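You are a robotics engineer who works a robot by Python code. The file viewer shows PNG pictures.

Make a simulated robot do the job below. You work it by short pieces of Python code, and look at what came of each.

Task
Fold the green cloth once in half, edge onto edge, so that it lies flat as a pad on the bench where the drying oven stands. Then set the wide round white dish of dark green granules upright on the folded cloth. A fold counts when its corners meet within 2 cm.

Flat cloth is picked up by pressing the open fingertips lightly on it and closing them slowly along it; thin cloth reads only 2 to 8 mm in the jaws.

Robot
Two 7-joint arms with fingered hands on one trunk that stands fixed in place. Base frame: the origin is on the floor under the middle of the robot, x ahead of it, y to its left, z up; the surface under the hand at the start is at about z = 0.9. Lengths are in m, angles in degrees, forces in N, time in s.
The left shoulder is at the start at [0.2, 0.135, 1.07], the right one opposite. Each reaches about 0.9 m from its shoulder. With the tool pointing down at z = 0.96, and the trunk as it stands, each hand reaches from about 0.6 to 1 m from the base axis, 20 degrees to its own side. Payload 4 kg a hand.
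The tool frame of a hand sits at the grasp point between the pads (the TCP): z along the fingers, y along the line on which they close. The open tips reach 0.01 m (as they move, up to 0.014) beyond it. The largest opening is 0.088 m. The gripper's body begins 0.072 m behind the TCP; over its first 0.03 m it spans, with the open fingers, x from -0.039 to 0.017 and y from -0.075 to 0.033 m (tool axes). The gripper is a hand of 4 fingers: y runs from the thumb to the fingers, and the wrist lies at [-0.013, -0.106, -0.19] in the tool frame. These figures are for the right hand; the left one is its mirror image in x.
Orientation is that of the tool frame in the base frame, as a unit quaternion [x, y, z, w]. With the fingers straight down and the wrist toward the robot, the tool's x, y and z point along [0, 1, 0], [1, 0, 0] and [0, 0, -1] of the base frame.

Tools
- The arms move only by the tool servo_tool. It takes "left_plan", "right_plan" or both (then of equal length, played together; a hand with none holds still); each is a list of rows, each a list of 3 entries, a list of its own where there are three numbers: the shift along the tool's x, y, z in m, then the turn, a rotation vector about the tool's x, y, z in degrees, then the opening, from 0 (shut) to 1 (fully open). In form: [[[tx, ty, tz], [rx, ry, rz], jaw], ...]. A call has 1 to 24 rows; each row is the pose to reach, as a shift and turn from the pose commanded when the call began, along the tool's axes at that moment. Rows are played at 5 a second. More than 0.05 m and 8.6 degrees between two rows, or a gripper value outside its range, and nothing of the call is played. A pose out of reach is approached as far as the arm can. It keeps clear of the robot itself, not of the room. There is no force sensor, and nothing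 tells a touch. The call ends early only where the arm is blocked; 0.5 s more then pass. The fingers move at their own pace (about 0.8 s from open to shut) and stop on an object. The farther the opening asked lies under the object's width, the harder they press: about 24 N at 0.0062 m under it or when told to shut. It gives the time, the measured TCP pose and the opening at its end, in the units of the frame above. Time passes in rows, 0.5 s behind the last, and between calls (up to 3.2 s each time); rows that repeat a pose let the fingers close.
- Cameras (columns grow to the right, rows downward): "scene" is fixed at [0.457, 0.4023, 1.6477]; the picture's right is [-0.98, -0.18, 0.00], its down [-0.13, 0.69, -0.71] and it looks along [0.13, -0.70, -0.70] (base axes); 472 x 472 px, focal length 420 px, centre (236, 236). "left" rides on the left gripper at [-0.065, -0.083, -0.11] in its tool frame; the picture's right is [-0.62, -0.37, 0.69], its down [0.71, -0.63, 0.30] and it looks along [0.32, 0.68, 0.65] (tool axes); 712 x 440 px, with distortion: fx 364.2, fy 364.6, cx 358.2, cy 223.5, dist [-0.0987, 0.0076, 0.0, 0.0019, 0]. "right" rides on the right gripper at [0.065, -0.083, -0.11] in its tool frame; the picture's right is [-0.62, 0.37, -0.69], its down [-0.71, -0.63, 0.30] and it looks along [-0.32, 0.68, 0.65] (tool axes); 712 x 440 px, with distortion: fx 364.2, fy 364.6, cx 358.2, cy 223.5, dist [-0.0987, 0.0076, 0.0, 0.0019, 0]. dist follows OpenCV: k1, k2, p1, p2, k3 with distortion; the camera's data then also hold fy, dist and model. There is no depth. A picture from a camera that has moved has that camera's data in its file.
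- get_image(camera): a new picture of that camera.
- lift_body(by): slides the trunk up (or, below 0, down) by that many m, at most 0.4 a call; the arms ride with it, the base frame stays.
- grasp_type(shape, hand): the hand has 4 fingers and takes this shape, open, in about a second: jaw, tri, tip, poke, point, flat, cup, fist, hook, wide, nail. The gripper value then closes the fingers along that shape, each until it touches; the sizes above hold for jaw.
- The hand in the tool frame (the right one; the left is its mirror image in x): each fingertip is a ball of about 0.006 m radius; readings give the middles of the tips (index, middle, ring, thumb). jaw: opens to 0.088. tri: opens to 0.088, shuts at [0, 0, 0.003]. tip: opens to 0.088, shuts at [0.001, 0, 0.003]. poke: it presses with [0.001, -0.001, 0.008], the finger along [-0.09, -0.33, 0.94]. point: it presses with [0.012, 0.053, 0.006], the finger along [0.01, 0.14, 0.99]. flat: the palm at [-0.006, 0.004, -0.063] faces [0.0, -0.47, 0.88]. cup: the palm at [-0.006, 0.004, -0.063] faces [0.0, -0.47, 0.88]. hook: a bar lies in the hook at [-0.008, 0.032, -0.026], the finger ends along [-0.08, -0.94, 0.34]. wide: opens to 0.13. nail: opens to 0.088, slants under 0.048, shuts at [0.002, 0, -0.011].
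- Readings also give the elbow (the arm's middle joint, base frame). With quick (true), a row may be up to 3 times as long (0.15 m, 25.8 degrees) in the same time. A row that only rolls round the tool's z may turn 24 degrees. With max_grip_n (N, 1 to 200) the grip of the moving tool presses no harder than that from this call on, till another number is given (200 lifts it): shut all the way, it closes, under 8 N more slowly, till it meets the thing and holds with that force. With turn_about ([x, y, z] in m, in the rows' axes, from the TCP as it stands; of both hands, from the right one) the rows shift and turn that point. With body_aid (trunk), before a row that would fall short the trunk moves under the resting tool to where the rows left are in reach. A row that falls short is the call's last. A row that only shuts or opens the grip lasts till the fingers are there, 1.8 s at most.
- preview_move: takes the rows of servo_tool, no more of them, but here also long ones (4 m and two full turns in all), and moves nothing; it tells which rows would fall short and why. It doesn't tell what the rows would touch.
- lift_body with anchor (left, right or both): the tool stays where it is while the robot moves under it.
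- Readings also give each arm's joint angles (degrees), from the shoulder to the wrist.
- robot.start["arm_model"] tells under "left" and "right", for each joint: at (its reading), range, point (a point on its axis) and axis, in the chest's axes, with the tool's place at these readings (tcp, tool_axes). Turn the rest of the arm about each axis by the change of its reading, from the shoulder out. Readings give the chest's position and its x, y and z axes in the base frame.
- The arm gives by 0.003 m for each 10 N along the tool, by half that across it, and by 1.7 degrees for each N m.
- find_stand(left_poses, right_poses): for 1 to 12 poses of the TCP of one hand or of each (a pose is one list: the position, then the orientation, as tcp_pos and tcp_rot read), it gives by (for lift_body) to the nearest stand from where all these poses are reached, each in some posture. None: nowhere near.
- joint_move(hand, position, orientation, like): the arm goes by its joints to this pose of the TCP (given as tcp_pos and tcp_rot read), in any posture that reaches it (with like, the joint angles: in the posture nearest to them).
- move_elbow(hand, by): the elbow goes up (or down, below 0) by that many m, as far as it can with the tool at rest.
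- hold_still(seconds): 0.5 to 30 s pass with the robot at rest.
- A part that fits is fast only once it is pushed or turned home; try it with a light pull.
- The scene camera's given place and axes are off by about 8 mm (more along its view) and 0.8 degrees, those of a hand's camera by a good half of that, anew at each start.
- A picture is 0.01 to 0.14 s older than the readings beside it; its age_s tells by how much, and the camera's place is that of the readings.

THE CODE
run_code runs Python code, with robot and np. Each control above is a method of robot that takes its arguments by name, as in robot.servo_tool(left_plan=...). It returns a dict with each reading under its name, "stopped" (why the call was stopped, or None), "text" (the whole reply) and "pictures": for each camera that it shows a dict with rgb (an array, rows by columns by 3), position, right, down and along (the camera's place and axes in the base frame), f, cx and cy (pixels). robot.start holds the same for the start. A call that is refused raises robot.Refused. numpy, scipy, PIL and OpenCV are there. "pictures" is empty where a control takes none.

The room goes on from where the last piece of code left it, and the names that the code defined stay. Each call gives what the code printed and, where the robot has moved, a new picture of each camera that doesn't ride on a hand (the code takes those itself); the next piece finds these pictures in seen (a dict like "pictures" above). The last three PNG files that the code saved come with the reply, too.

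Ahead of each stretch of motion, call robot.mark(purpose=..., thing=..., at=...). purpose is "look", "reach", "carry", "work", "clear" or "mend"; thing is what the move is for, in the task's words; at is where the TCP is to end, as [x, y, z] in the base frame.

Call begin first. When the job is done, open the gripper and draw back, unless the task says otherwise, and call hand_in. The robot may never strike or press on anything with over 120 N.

Request:
begin()

```text
The code runs in /workdir/runs/start0.
clock: 0.0
left_tcp_pos: [0.5265, 0.1068, 1.1235]
left_tcp_rot: [0.707, 0.707, 0.0, 0.0]
left_grip_width: 0.0879
left_shape: jaw
left_fingertips: [[-0.0052, 0.0494, 0.0015], [0.009, 0.0499, 0.0031], [0.0221, 0.0502, 0.0001], [0.0001, -0.0499, 0.0011]]
left_joint angles: [1.2, -18.9, 4.0, 135.3, -1.1, 26.6, 3.8]
left_elbow: [0.1182, 0.1305, 1.4243]
right_tcp_pos: [0.4614, -0.3692, 1.1717]
right_tcp_rot: [0.707, 0.707, 0.0, 0.0]
right_grip_width: 0.0877
right_shape: jaw
right_fingertips: [[0.0051, 0.0491, 0.0021], [-0.0092, 0.0499, 0.0032], [-0.0237, 0.0496, -0.0004], [0.0002, -0.05, 0.0006]]
right_joint angles: [53.6, -9.6, -3.9, 118.4, 37.2, 55.5, -74.8]
right_elbow: [0.1864, -0.1179, 1.4307]
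trunk travel left (down, up): [-0.525, 0.245]
chest position: [0.2008, 0.0003, 1.0685]
chest axes: [[1.0, -0.0002, -0.0009], [0.0002, 1.0, 0.0001], [0.0009, -0.0001, 1.0]]
at 0 s; pictures: scene
```

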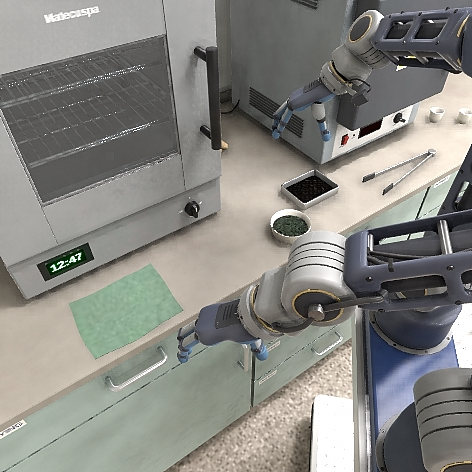

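```python
from PIL import Image
import json
print({k:v for k,v in robot.start.items() if k not in('pictures','text')})
P={}
for c in ['scene','left','right']:
    r=robot.get_image(camera=c)
    p=r['pictures'][c]; P[c]=p
    print(c,{k:v for k,v in p.items() if k!='rgb'})
    im=Image.fromarray(p['rgb'])
    if c=='scene': im=im.resize((1416,1416),Image.LANCZOS)
    else: im=im.resize((1424,880),Image.LANCZOS)
    im.save(c+'.png')
```

```text
{'stopped': None, 'clock': 0.0, 'left_tcp_pos': [0.5265, 0.1068, 1.1235], 'left_tcp_rot': [0.707, 0.707, 0.0, 0.0], 'left_grip_width': 0.0879, 'left_shape': 'jaw', 'left_fingertips': [[-0.0052, 0.0494, 0.0015], [0.009, 0.0499, 0.0031], [0.0221, 0.0502, 0.0001], [0.0001, -0.0499, 0.0011]], 'left_joint angles': [1.2, -18.9, 4.0, 135.3, -1.1, 26.6, 3.8], 'left_elbow': [0.1182, 0.1305, 1.4243], 'right_tcp_pos': [0.4614, -0.3692, 1.1717], 'right_tcp_rot': [0.707, 0.707, 0.0, 0.0], 'right_grip_width': 0.0877, 'right_shape': 'jaw', 'right_fingertips': [[0.0051, 0.0491, 0.0021], [-0.0092, 0.0499, 0.0032], [-0.0237, 0.0496, -0.0004], [0.0002, -0.05, 0.0006]], 'right_joint angles': [53.6, -9.6, -3.9, 118.4, 37.2, 55.5, -74.8], 'right_elbow': [0.1864, -0.1179, 1.4307], 'trunk travel left (down, up)': [-0.525, 0.245], 'chest position': [0.2008, 0.0003, 1.0685], 'chest axes': [[1.0, -0.0002, -0.0009], [0.0002, 1.0, 0.0001], [0.0009, -0.0001, 1.0]], 'arm_model': {'left': {'at': [1.2, -18.89, 3.97, 135.31, -1.13, 26.58, 3.82], 'range': [[-124.0, 124.0], [-84.0, 118.0], [-147.0, 147.0], [2.0, 147.0], [-164.0, 164.0], [-115.0, 115.0], [-172.0, 172.0]], 'point': [[-0.0009, 0.1351, -0.1496], [-0.001, 0.1351, 0.0004], [-0.0361, 0.1344, 0.1027], [-0.083, 0.1309, 0.3533], [0.0249, 0.1264, 0.341], [0.2195, 0.1198, 0.2443], [0.2617, 0.1198, 0.1885]], 'axis':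 [[-0.0009, 0.0001, 1.0], [-0.0209, 0.9998, -0.0001], [0.3246, 0.0066, -0.9458], [0.0446, 0.9988, 0.0223], [-0.8952, 0.0301, 0.4446], [0.0534, 0.9978, 0.04], [-0.6026, 0.0003, 0.798]], 'slides': [False, False, False, False, False, False, False], 'tcp': [0.3256, 0.1072, 0.0546], 'tool_axes': [[0.0002, 1.0, -0.0002], [1.0, -0.0002, 0.001], [0.001, -0.0002, -1.0]]}, 'right': {'at': [53.58, -9.58, -3.89, 118.36, 37.16, 55.51, -74.82], 'range': [[-124.0, 124.0], [-84.0, 118.0], [-147.0, 147.0], [2.0, 147.0], [-164.0, 164.0], [-115.0, 115.0], [-172.0, 172.0]], 'point': [[-0.0009, -0.1349, -0.1495], [-0.001, -0.1349, 0.0005], [-0.0118, -0.1204, 0.1071], [-0.0173, -0.1174, 0.362], [0.0412, -0.209, 0.3641], [0.1527, -0.3819, 0.2942], [0.1949, -0.3819, 0.2383]], 'axis': [[0.0009, -0.0001, -1.0], [0.8047, 0.5937, 0.0007], [-0.0997, 0.134, 0.986], [0.8425, 0.5385, 0.012], [0.5132, -0.7957, -0.3218], [0.7704, 0.2617, 0.5814], [0.6025, -0.0003, -0.7982]], 'slides': [False, False, False, False, False, False, False], 'tcp': [0.2588, -0.3694, 0.1045], 'tool_axes': [[0.0002, 1.0, -0.0001], [1.0, -0.0002, 0.0008], [0.0008, -0.0001, -1.0]]}}}
scene {'position': array([0.457 , 0.4023, 1.6477]), 'right': array([-0.9835, -0.1807,  0.    ]), 'down': array([-0.1266,  0.6892, -0.7134]), 'along': array([ 0.1289, -0.7016, -0.7008]), 'f': 419.8, 'cx': 236.0, 'cy': 236.0, 'age_s': 0.042}
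left {'position': array([0.4452, 0.0408, 1.2338]), 'right': array([-0.3706, -0.6193, -0.6922]), 'down': array([-0.6299,  0.7152, -0.3025]), 'along': array([ 0.6825,  0.3238, -0.6552]), 'f': 364.2, 'cx': 358.2, 'cy': 223.5, 'fy': 364.6, 'dist': array([-0.0987,  0.0076,  0.    ,  0.0019,  0.    ]), 'model': 'radial', 'age_s': 0.047}
right {'position': array([ 0.3773, -0.3044,  1.2832]), 'right': array([ 0.3686, -0.6205,  0.6921]), 'down': array([-0.6305, -0.714 , -0.3044]), 'along': array([ 0.6831, -0.3242, -0.6544]), 'f': 364.2, 'cx': 358.2, 'cy': 223.5, 'fy': 364.6, 'dist': array([-0.0987,  0.0076,  0.    ,  0.0019,  0.    ]), 'model': 'radial', 'age_s': 0.05}
at 0 s; pictures: scene.png, left.png, right.png
```

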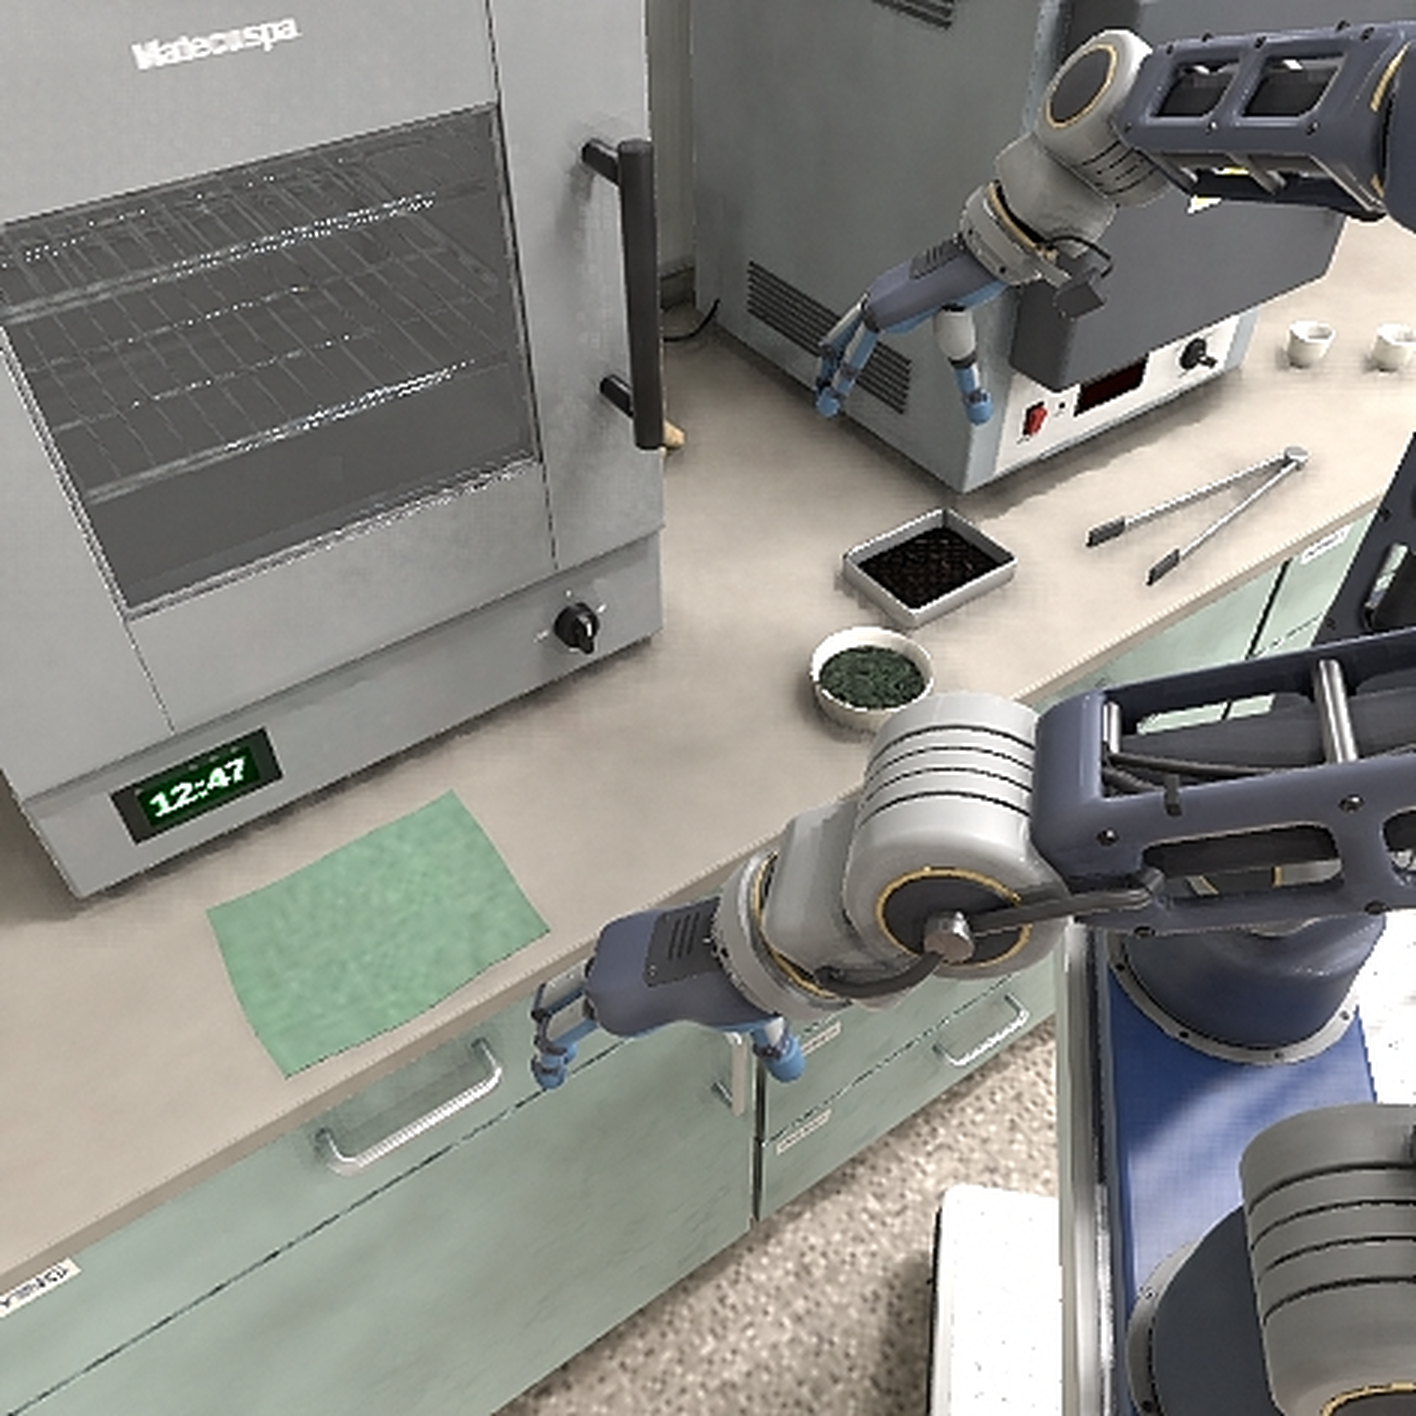

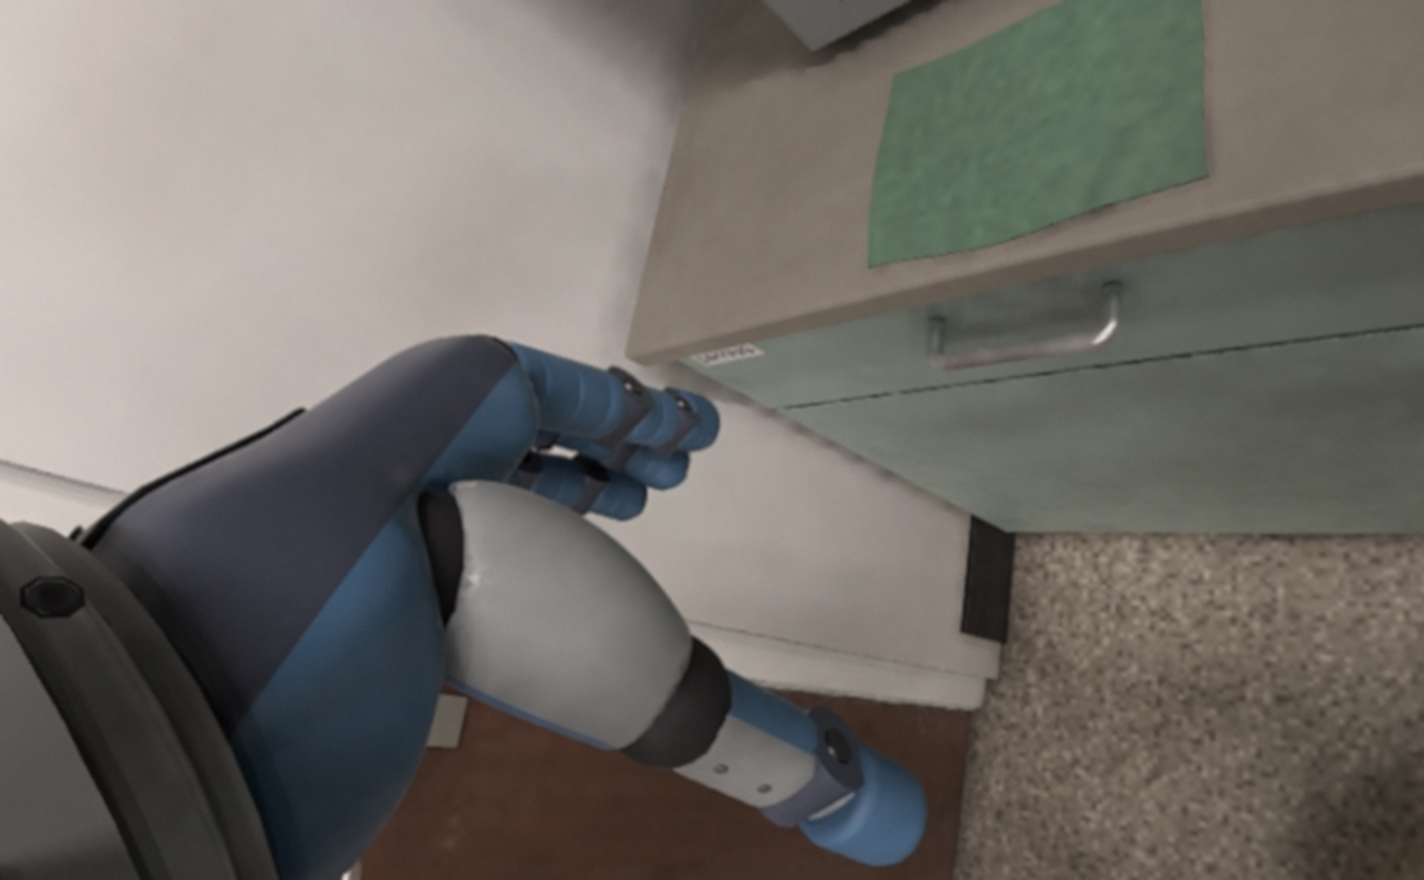

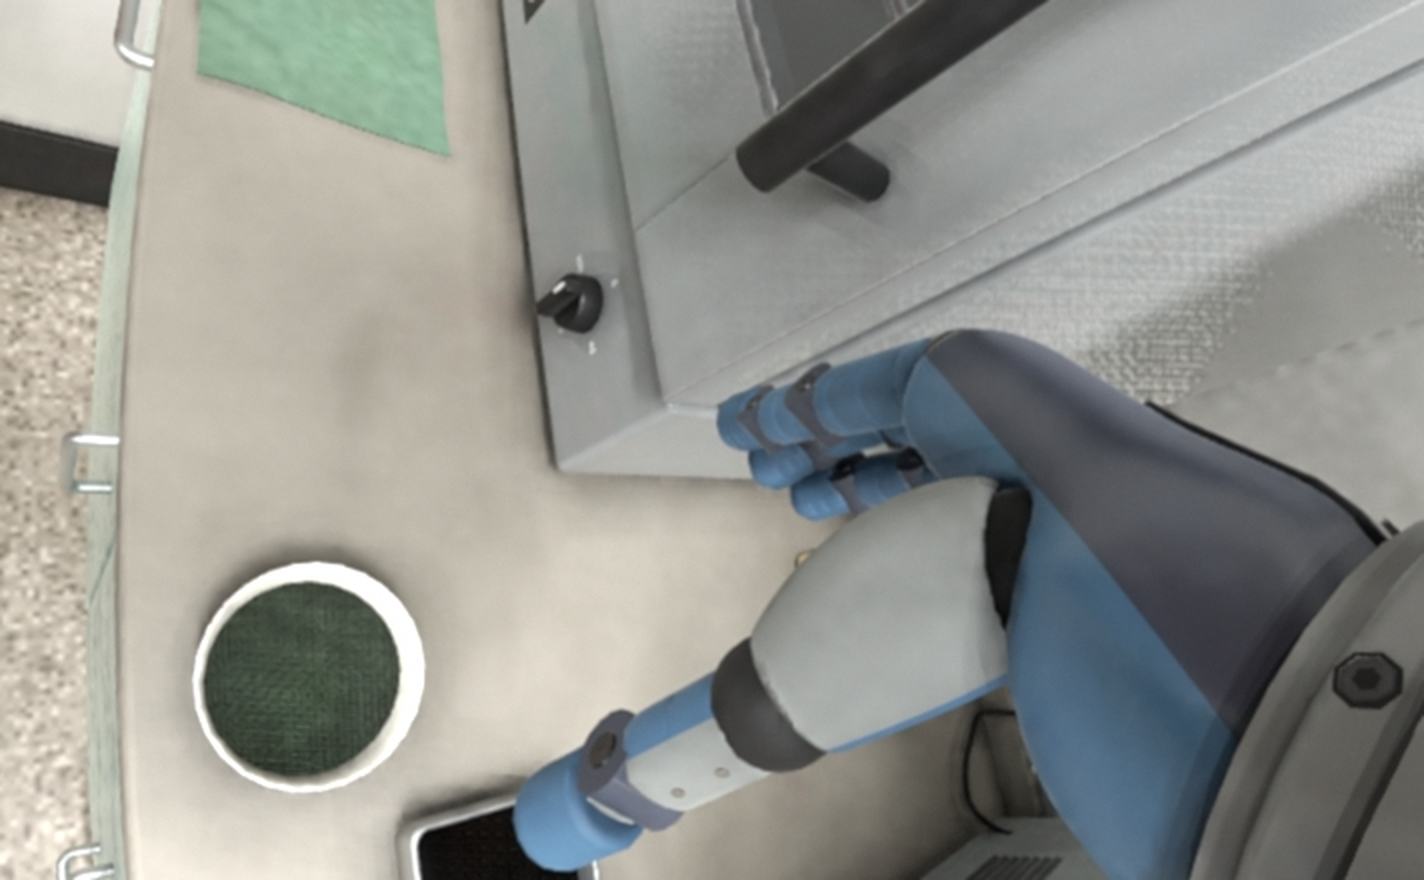

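```python
import cv2
from scipy.spatial.transform import Rotation as Rot
def ray(p,u,v):
    K=np.array([[p['f'],0,p['cx']],[0,p.get('fy',p['f']),p['cy']],[0,0,1.]])
    d=p.get('dist',None)
    d=np.zeros(5) if d is None else np.array(d,float)
    n=cv2.undistortPointsIter(np.array([[[u,v]]],float),K,d,None,None,(cv2.TERM_CRITERIA_COUNT|cv2.TERM_CRITERIA_EPS,50,1e-9))[0,0]
    r=n[0]*np.array(p['right'])+n[1]*np.array(p['down'])+np.array(p['along'])
    return np.array(p['position'],float),r/np.linalg.norm(r)
def onz(p,u,v,z):
    o,r=ray(p,u,v); return o+r*(z-o[2])/r[2]
def proj(p,X):
    K=np.array([[p['f'],0,p['cx']],[0,p.get('fy',p['f']),p['cy']],[0,0,1.]])
    d=p.get('dist',None)
    d=np.zeros(5) if d is None else np.array(d,float)
    R=np.array([p['right'],p['down'],p['along']])
    Xc=(np.atleast_2d(X)-p['position'])@R.T
    return cv2.projectPoints(Xc,np.zeros(3),np.zeros(3),K,d)[0][:,0]
def tri(obs):
    A=np.zeros((3,3));b=np.zeros(3);rs=[]
    for p,u,v in obs:
        o,r=ray(p,u,v);M=np.eye(3)-np.outer(r,r);A+=M;b+=M@o;rs.append((o,r))
    X=np.linalg.solve(A,b)
    return X,[round(float(np.linalg.norm(np.cross(X-o,r))),4) for o,r in rs]
np.set_printoptions(precision=4,suppress=True)
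S=lambda u,v:(P['scene'],(u+.5)/3-.5,(v+.5)/3-.5)
L=lambda u,v:(P['left'],(u+.5)/2-.5,(v+.5)/2-.5)
Rr=lambda u,v:(P['right'],(u+.5)/2-.5,(v+.5)/2-.5)
print('A',tri([S(207,912),L(895,73)]))
print('B',tri([S(452,790),Rr(452,156)]))
print('C',tri([S(550,932),L(1208,177),Rr(197,73)]))
print('C',tri([L(1208,177),Rr(197,73)]))
print('D',tri([S(287,1078),L(868,267)]))
print('oven corner R',tri([S(662,632),Rr(560,470)]))
print('oven corner L',tri([S(78,897),L(813,52)]))
print('dish',tri([S(872,672),Rr(310,676)]))
print('handle bottom',tri([S(648,445),Rr(755,170)]))
print('knob',tri([S(583,635),Rr(555,305)]))
for z in (.89,.9,.91):
    print(z)
    for n,o in dict(A=S(207,912),Al=L(895,73),B=S(452,790),Br=Rr(452,156),C=S(550,932),Cl=L(1208,177),Cr=Rr(197,73),D=S(287,1078),Dl=L(868,267)).items(): print(n,onz(*o,z))
```

```text
A (array([ 0.9142, -0.0696,  0.8976]), [0.0043, 0.0043])
B (array([ 0.7702, -0.2083,  0.9061]), [0.0063, 0.0063])
C (array([ 0.6608, -0.0932,  0.9015]), [0.0066, 0.0043, 0.0039])
C (array([ 0.662 , -0.0905,  0.8955]), [0.0014, 0.0014])
D (array([0.7996, 0.0455, 0.9012]), [0.0039, 0.0039])
oven corner R (array([ 0.6419, -0.4012,  0.9249]), [0.0067, 0.0067])
oven corner L (array([ 1.0023, -0.0543,  0.911 ]), [0.0063, 0.0063])
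dish (array([ 0.4576, -0.3621,  0.9481]), [0.0051, 0.0051])
handle bottom (array([ 0.6322, -0.3296,  1.1568]), [0.0082, 0.0082])
knob (array([ 0.6882, -0.3266,  0.9746]), [0.0098, 0.0098])
0.89
A [ 0.9219 -0.0793  0.89  ]
Al [ 0.9197 -0.068   0.89  ]
B [ 0.7832 -0.2273  0.89  ]
Br [ 0.7783 -0.2028  0.89  ]
C [ 0.6683 -0.1077  0.89  ]
Cl [ 0.6671 -0.0931  0.89  ]
Cr [ 0.6643 -0.0878  0.89  ]
D [0.8079 0.0366 0.89  ]
Dl [0.807  0.0481 0.89  ]
0.9
A [ 0.9157 -0.0729  0.9   ]
Al [ 0.9059 -0.0649  0.9   ]
B [ 0.7789 -0.2189  0.9   ]
Br [ 0.7681 -0.2054  0.9   ]
C [ 0.6655 -0.101   0.9   ]
Cl [ 0.6607 -0.0892  0.9   ]
Cr [ 0.657  -0.0933  0.9   ]
D [0.8033 0.0414 0.9   ]
Dl [0.7965 0.0479 0.9   ]
0.91
A [ 0.9096 -0.0666  0.91  ]
Al [ 0.8921 -0.0617  0.91  ]
B [ 0.7746 -0.2106  0.91  ]
Br [ 0.7579 -0.208   0.91  ]
C [ 0.6627 -0.0943  0.91  ]
Cl [ 0.6542 -0.0853  0.91  ]
Cr [ 0.6497 -0.0988  0.91  ]
D [0.7986 0.0463 0.91  ]
Dl [0.786  0.0477 0.91  ]
at 0 s; pictures: none, as the robot has not moved
```

```python
import time
def crop(p,x0,y0,x1,y1,s,name):
    im=Image.fromarray(p['rgb'][y0:y1,x0:x1]).resize(((x1-x0)*s,(y1-y0)*s),Image.BICUBIC); im.save(name); return im
crop(P['scene'],255,160,355,260,10,'a.png')
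crop(P['scene'],55,250,200,370,9,'b.png')
crop(P['right'],80,265,230,410,7,'c.png')
```

```text
at 0 s; pictures: a.png, b.png, c.png
```

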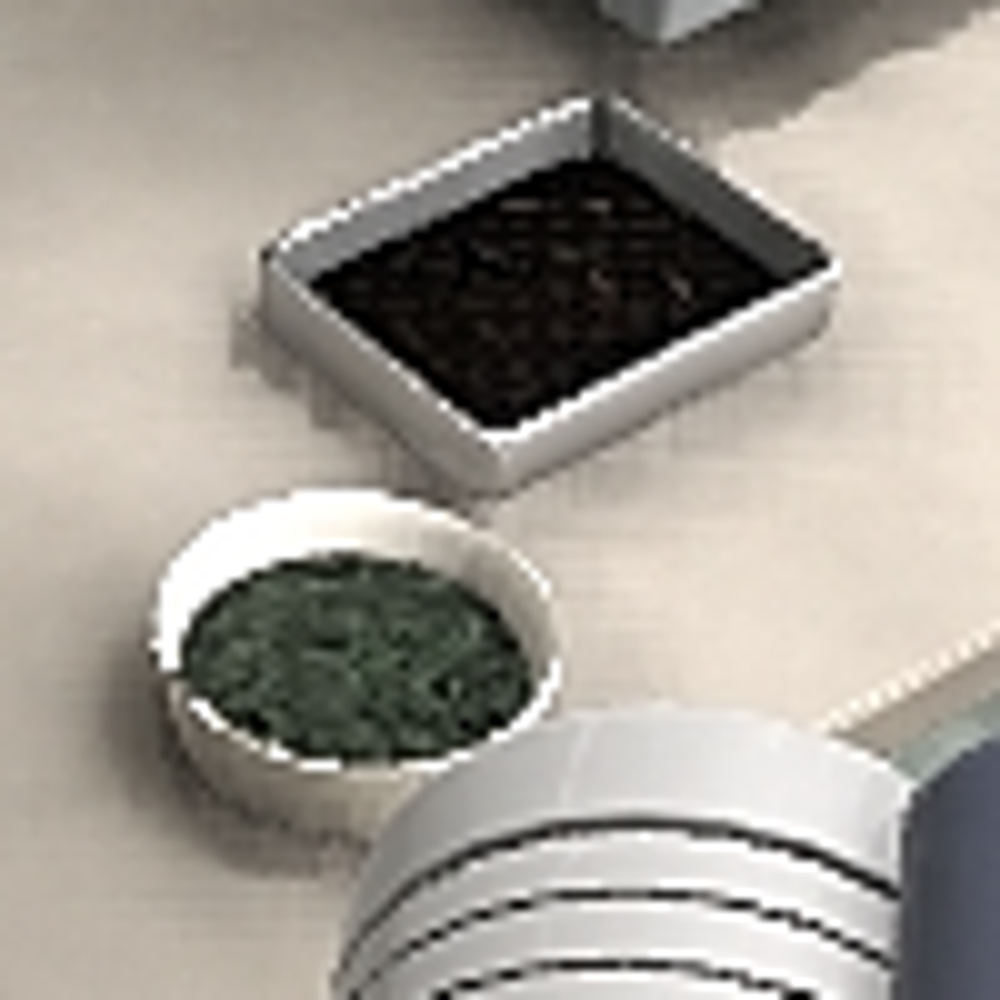

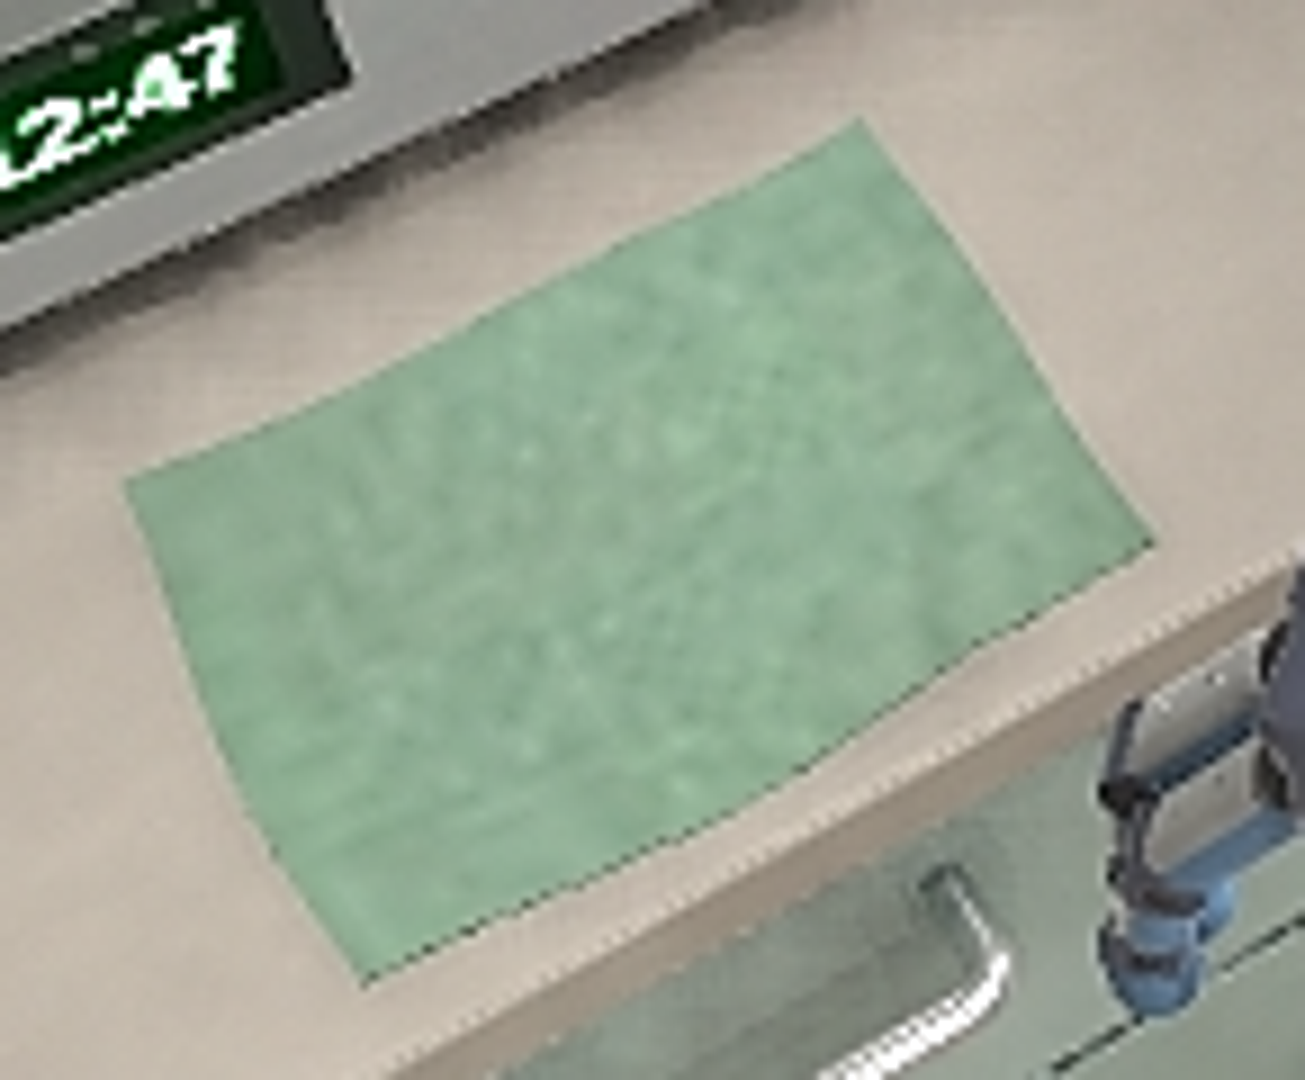

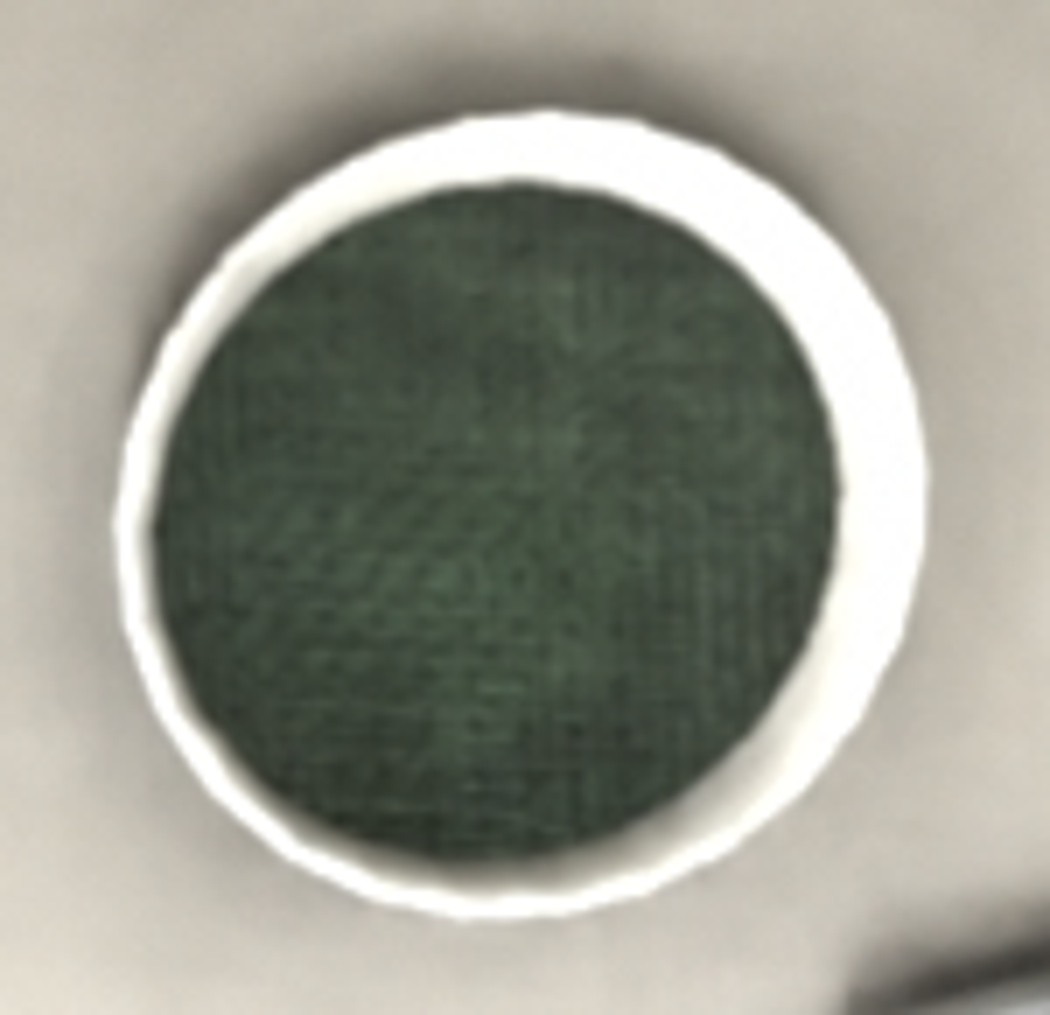

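```python
from scipy.optimize import least_squares
U=np.array([1,1,0])/2**.5; W=np.array([1,-1,0])/2**.5; Z=np.array([0,0,1.])
def uw(X): X=np.array(X); return np.array([X@U,X@W,X[2]])
def B(u,w,z): return u*U+w*W+z*Z
def topview(p,z,u0=.3,u1=.7,w0=.47,w1=.77,s=3000,grid=True):
    us=u1-(np.arange(int((u1-u0)*s))+.5)/s; ws=w1-(np.arange(int((w1-w0)*s))+.5)/s
    uu,ww=np.meshgrid(us,ws)
    X=uu[...,None]*U+ww[...,None]*W+z*Z
    R=np.array([p['right'],p['down'],p['along']]); Xc=(X-p['position'])@R.T
    x=Xc[...,0]/Xc[...,2];y=Xc[...,1]/Xc[...,2];r2=x*x+y*y
    d=p.get('dist',None); d=np.zeros(5) if d is None else d
    k=1+d[0]*r2+d[1]*r2*r2
    xd=x*k+2*d[2]*x*y+d[3]*(r2+2*x*x); yd=y*k+d[2]*(r2+2*y*y)+2*d[3]*x*y
    mx=(p['f']*xd+p['cx']).astype(np.float32);my=(p.get('fy',p['f'])*yd+p['cy']).astype(np.float32)
    mx[(Xc[...,2]<=0)|(r2>3)]=-10
    im=cv2.remap(p['rgb'],mx,my,cv2.INTER_CUBIC)
    if grid:
        for u in np.arange(np.ceil(u0*50)/50,u1,.02):
            c=int((u1-u)*s); cv2.line(im,(c,0),(c,12),(255,0,0),1); cv2.putText(im,'%.2f'%u,(c-15,24),0,.38,(255,0,0),1)
            for w in np.arange(np.ceil(w0*50)/50,w1,.02): cv2.circle(im,(c,int((w1-w)*s)),1,(255,0,0),-1)
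        for w in np.arange(np.ceil(w0*50)/50,w1,.02):
            c=int((w1-w)*s); cv2.putText(im,'%.2f'%w,(0,c+4),0,.38,(255,0,0),1)
    return im
Image.fromarray(topview(P['scene'],.9,-.15,.75,.42,.85,1600)).save('a.png')
Image.fromarray(topview(P['left'],.9)).save('b.png')
Image.fromarray(topview(P['right'],.9,-.15,.75,.42,.85,1600)).save('c.png')
rimR=[(545,110),(720,152),(860,280),(928,480),(900,640),(780,808),(650,890),(500,920),(300,868),(170,720),(113,520),(160,345),(300,185)]
rimR=[(80+(a+.5)/7-.5,265+(b+.5)/7-.5) for a,b in rimR]
rimS=[(340,487),(450,510),(545,580),(568,640),(540,708),(340,772),(250,752),(175,700),(150,635),(175,565),(245,510)]
rimS=[(255+(a+.5)/10-.5,160+(b+.5)/10-.5) for a,b in rimS]
def fitc(pts):
    pts=np.array(pts)[:,:2]
    r=least_squares(lambda x:np.linalg.norm(pts-x[:2],axis=1)-x[2],[*pts.mean(0),.05]);return r.x,np.abs(r.fun).max()
for z in (.925,.93,.935,.94,.945,.95):
    print(z,fitc([onz(P['right'],*q,z) for q in rimR]),fitc([onz(P['scene'],*q,z) for q in rimS]))
```

```text
0.925 (array([ 0.4608, -0.3661,  0.0503]), np.float64(0.0009263521076078654)) (array([ 0.4632, -0.3947,  0.0532]), np.float64(0.002224286304794272))
0.93 (array([ 0.4596, -0.3653,  0.0496]), np.float64(0.0009134214528102036)) (array([ 0.4632, -0.3891,  0.0528]), np.float64(0.0022088975797111693))
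0.935 (array([ 0.4585, -0.3644,  0.0489]), np.float64(0.0009004907982853236)) (array([ 0.4631, -0.3836,  0.0524]), np.float64(0.0021935088545096265))
0.94 (array([ 0.4573, -0.3635,  0.0482]), np.float64(0.0008875601435986702)) (array([ 0.4631, -0.3781,  0.0521]), np.float64(0.002178120129349738))
0.945 (array([ 0.4561, -0.3627,  0.0475]), np.float64(0.0008746294888930597)) (array([ 0.463 , -0.3726,  0.0517]), np.float64(0.00216273140403838))
0.95 (array([ 0.455 , -0.3618,  0.0468]), np.float64(0.0008616988342549092)) (array([ 0.463 , -0.3671,  0.0513]), np.float64(0.0021473426790335898))
at 0 s; pictures: a.png, b.png, c.png
```

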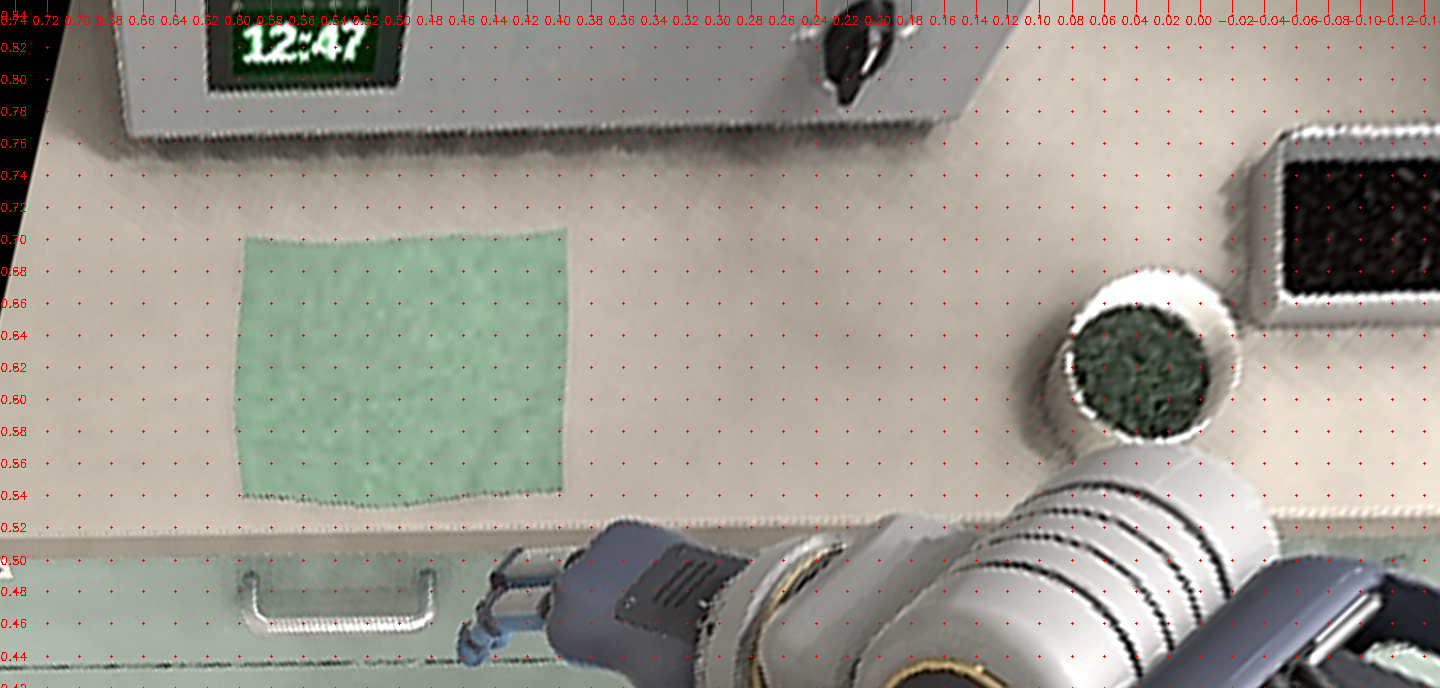

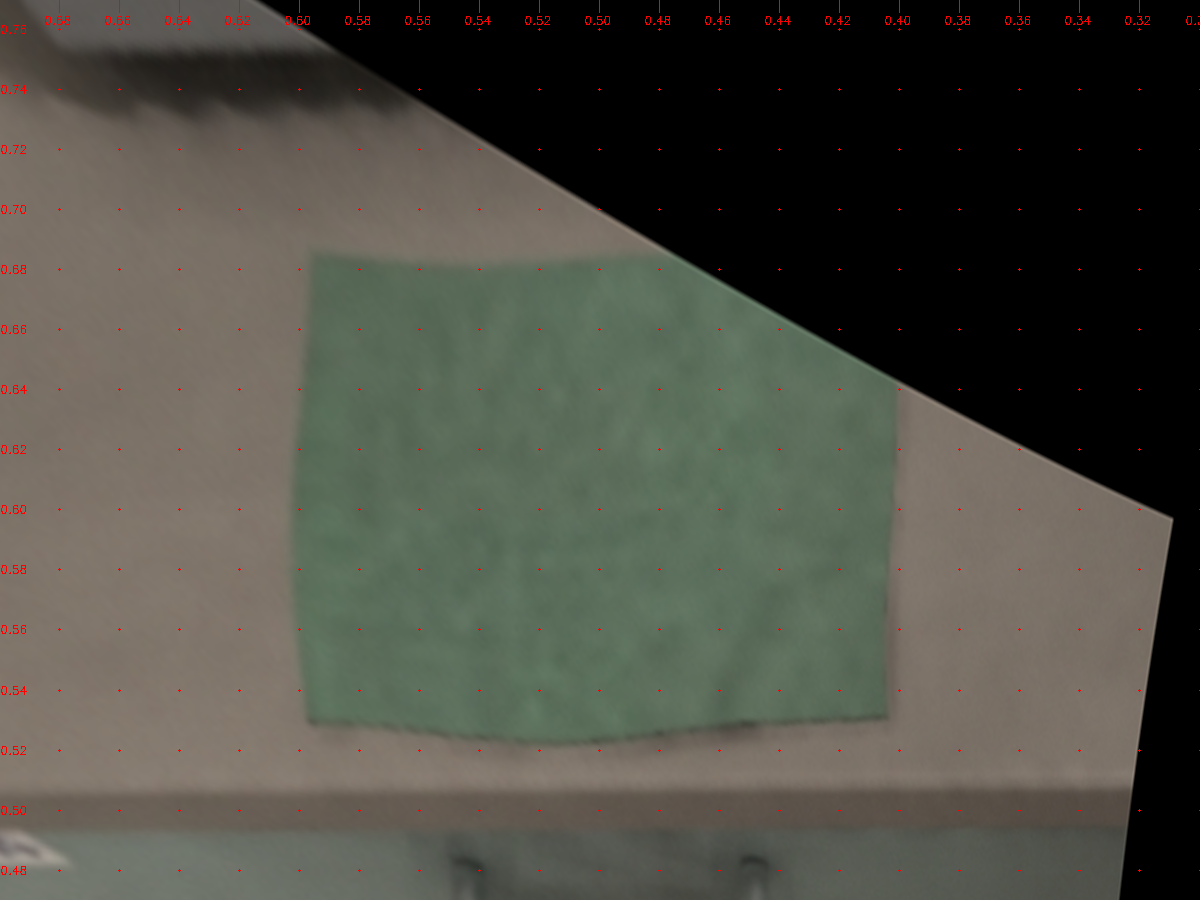

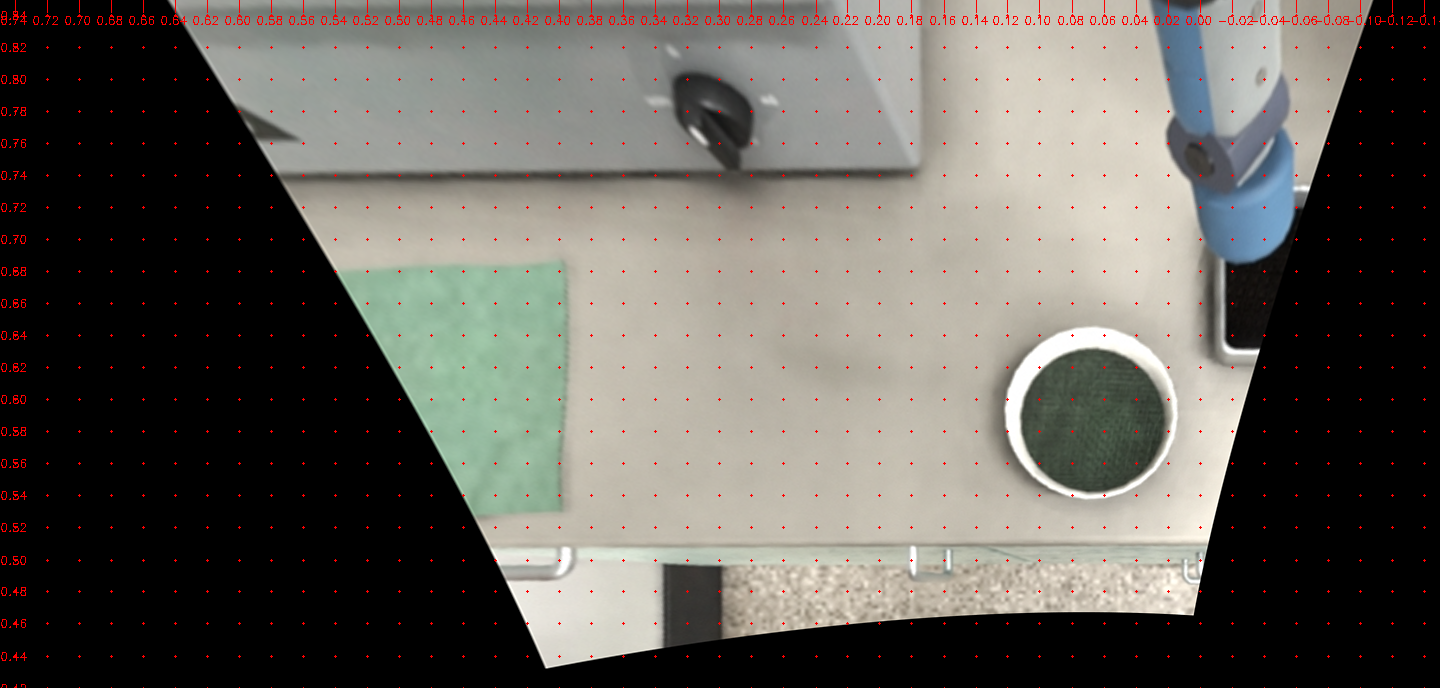

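```python
from scipy.spatial.transform import Slerp
from scipy.interpolate import CubicSpline, PchipInterpolator
def ori(head,tilt=0,roll=0):
    # head: heading of tool y (deg); tilt>0: fingers point toward +heading
    h=np.radians(head); y=np.array([np.cos(h),np.sin(h),0]); z=np.array([0,0,-1.]); x=np.cross(y,z)
    R0=Rot.from_matrix(np.c_[x,y,z])
    return R0*Rot.from_rotvec([-np.radians(tilt),0,0])*Rot.from_rotvec([0,np.radians(roll),0])
print(ori(45,30).as_matrix())
cmd={'right':[np.array([0.4605,-0.3692,1.1725]),ori(0)],'left':[np.array([0.5265,0.1068,1.1235]),ori(0)]}
def rows(hand,poses):
    p0,R0=cmd[hand]
    return [[[float(a) for a in R0.inv().apply(p-p0)],[float(a) for a in np.degrees((R0.inv()*R).as_rotvec())],float(j)] for p,R,j in poses]
log=[]
def show(r,hand='right'):
    p=np.array(r[hand+'_tcp_pos']); R=Rot.from_quat(r[hand+'_tcp_rot'])
    print('t',r['clock'],'stopped',r['stopped'],'tcp uw',uw(p),'cmd',uw(cmd[hand][0]),'rot err',np.degrees((cmd[hand][1].inv()*R).as_rotvec()).round(2),'w',r[hand+'_grip_width'])
    print(' tips',r[hand+'_fingertips'],'elbow',uw(r[hand+'_elbow']),'q',r[hand+'_joint angles'],'chest',r['chest position'])
def go(hand,poses,**kw):
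    r=robot.servo_tool(**{hand+'_plan':rows(hand,poses)},**kw)
    cmd[hand]=[np.array(poses[-1][0]),poses[-1][1]]
    log.append(r); show(r,hand)
    if r['stopped']: print(r['text'])
    return r
def path(keys,n,ease=True):
    # keys: (u,w,z,head,tilt,roll,jaw); smooth curve through them, n rows
    K=np.array(keys,float); d=np.r_[0,np.cumsum(np.maximum(np.linalg.norm(np.diff(K[:,:3],axis=0),axis=1),np.abs(np.diff(K[:,3:6],axis=0)).max(1)*.005+1e-4))]
    f=PchipInterpolator(d/d[-1],K)
    t=np.arange(1,n+1)/n
    if ease:
        tt=np.linspace(0,1,1001); v=np.clip(np.minimum(tt/.15,(1-tt)/.22),0,1)*.85+.15; s=np.cumsum(v); s=(s-s[0])/(s[-1]-s[0]); t=np.interp(t,tt,s)
    return [(B(*k[:3]),ori(*k[3:6]),float(np.clip(k[6],0,1))) for k in f(t)]
def steps(hand,poses):
    ps=[cmd[hand][0]]+[p[0] for p in poses];Rs=[cmd[hand][1]]+[p[1] for p in poses]
    return max(np.linalg.norm(a-b) for a,b in zip(ps,ps[1:])),max(np.degrees((a.inv()*b).magnitude()) for a,b in zip(Rs,Rs[1:]))
s0=uw(cmd['right'][0]);print(s0)
# handle of the oven
for n,o in dict(hb=[S(648,445),Rr(755,172)],post=[S(607,385),Rr(880,183)],doorcorner=[S(662,525),Rr(668,402)]).items():
    X,e=tri(o); print(n,uw(X),e)
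pl=path([(*s0,0,0,0,1),(0.22,0.555,1.10,16,0,0,.8),(0.43,0.58,1.015,36,0,0,.5),(0.574,0.6055,0.955,45,0,0,.35)],16)
print(steps('right',pl))
print(robot.preview_move(right_plan=rows('right',pl))['text'])
```

```text
[[-0.7071  0.6124  0.3536]
 [ 0.7071  0.6124  0.3536]
 [-0.      0.5    -0.866 ]]
[0.0646 0.5867 1.1725]
hb [0.2136 0.6806 1.1563] [0.0083, 0.0083]
post [0.2148 0.7336 1.1781] [0.0082, 0.0082]
doorcorner [0.1713 0.7299 1.0406] [0.009, 0.009]
(np.float64(0.04183392286808862), np.float64(3.9074805326936057))
every row is in reach
right fingertips at the last pose, as now bent (base frame): [[0.865, 0.015, 0.954], [0.875, 0.006, 0.953], [0.885, -0.004, 0.956], [0.798, -0.058, 0.955]]
at 0 s; pictures: scene
```

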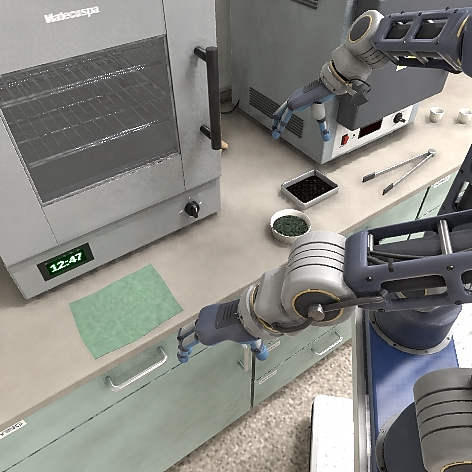

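```python
robot.mark(purpose='reach',thing='green cloth',at=[float(a) for a in B(.574,.6055,.91)])
r=go('right',pl)
def snap(tag,cams=('scene','left','right')):
    out={}
    for c in cams:
        rr=robot.get_image(camera=c); p=rr['pictures'][c]; out[c]=p
        p['tcp']=np.array(rr['right_tcp_pos']) if 'right_tcp_pos' in rr else None
        im=Image.fromarray(p['rgb'])
        if c=='scene': im=im.crop((30,150,330,400)).resize((1500,1250),Image.BICUBIC)
        else: im=im.resize((1424,880),Image.LANCZOS)
        im.save(c+'.png')
    snaps[tag]=out; return out
snaps={'start':P}
Q=snap('hover')
```

```text
t 4.3 stopped None tcp uw [0.5737 0.606  0.9582] cmd [0.574  0.6055 0.955 ] rot err [ 0.11 -0.04  0.18] w 0.0285
 tips [[0.005, 0.0211, 0.0042], [-0.0096, 0.0209, 0.0046], [-0.0227, 0.0225, -0.0001], [0.0001, -0.0216, 0.0023]] elbow [0.2355 0.4474 1.2941] q [4.5, 45.8, 12.4, 78.9, 30.2, 31.4, -65.5] chest [0.2013, 0.0005, 1.0685]
at 4 s; pictures: scene, scene.png, left.png, right.png
```

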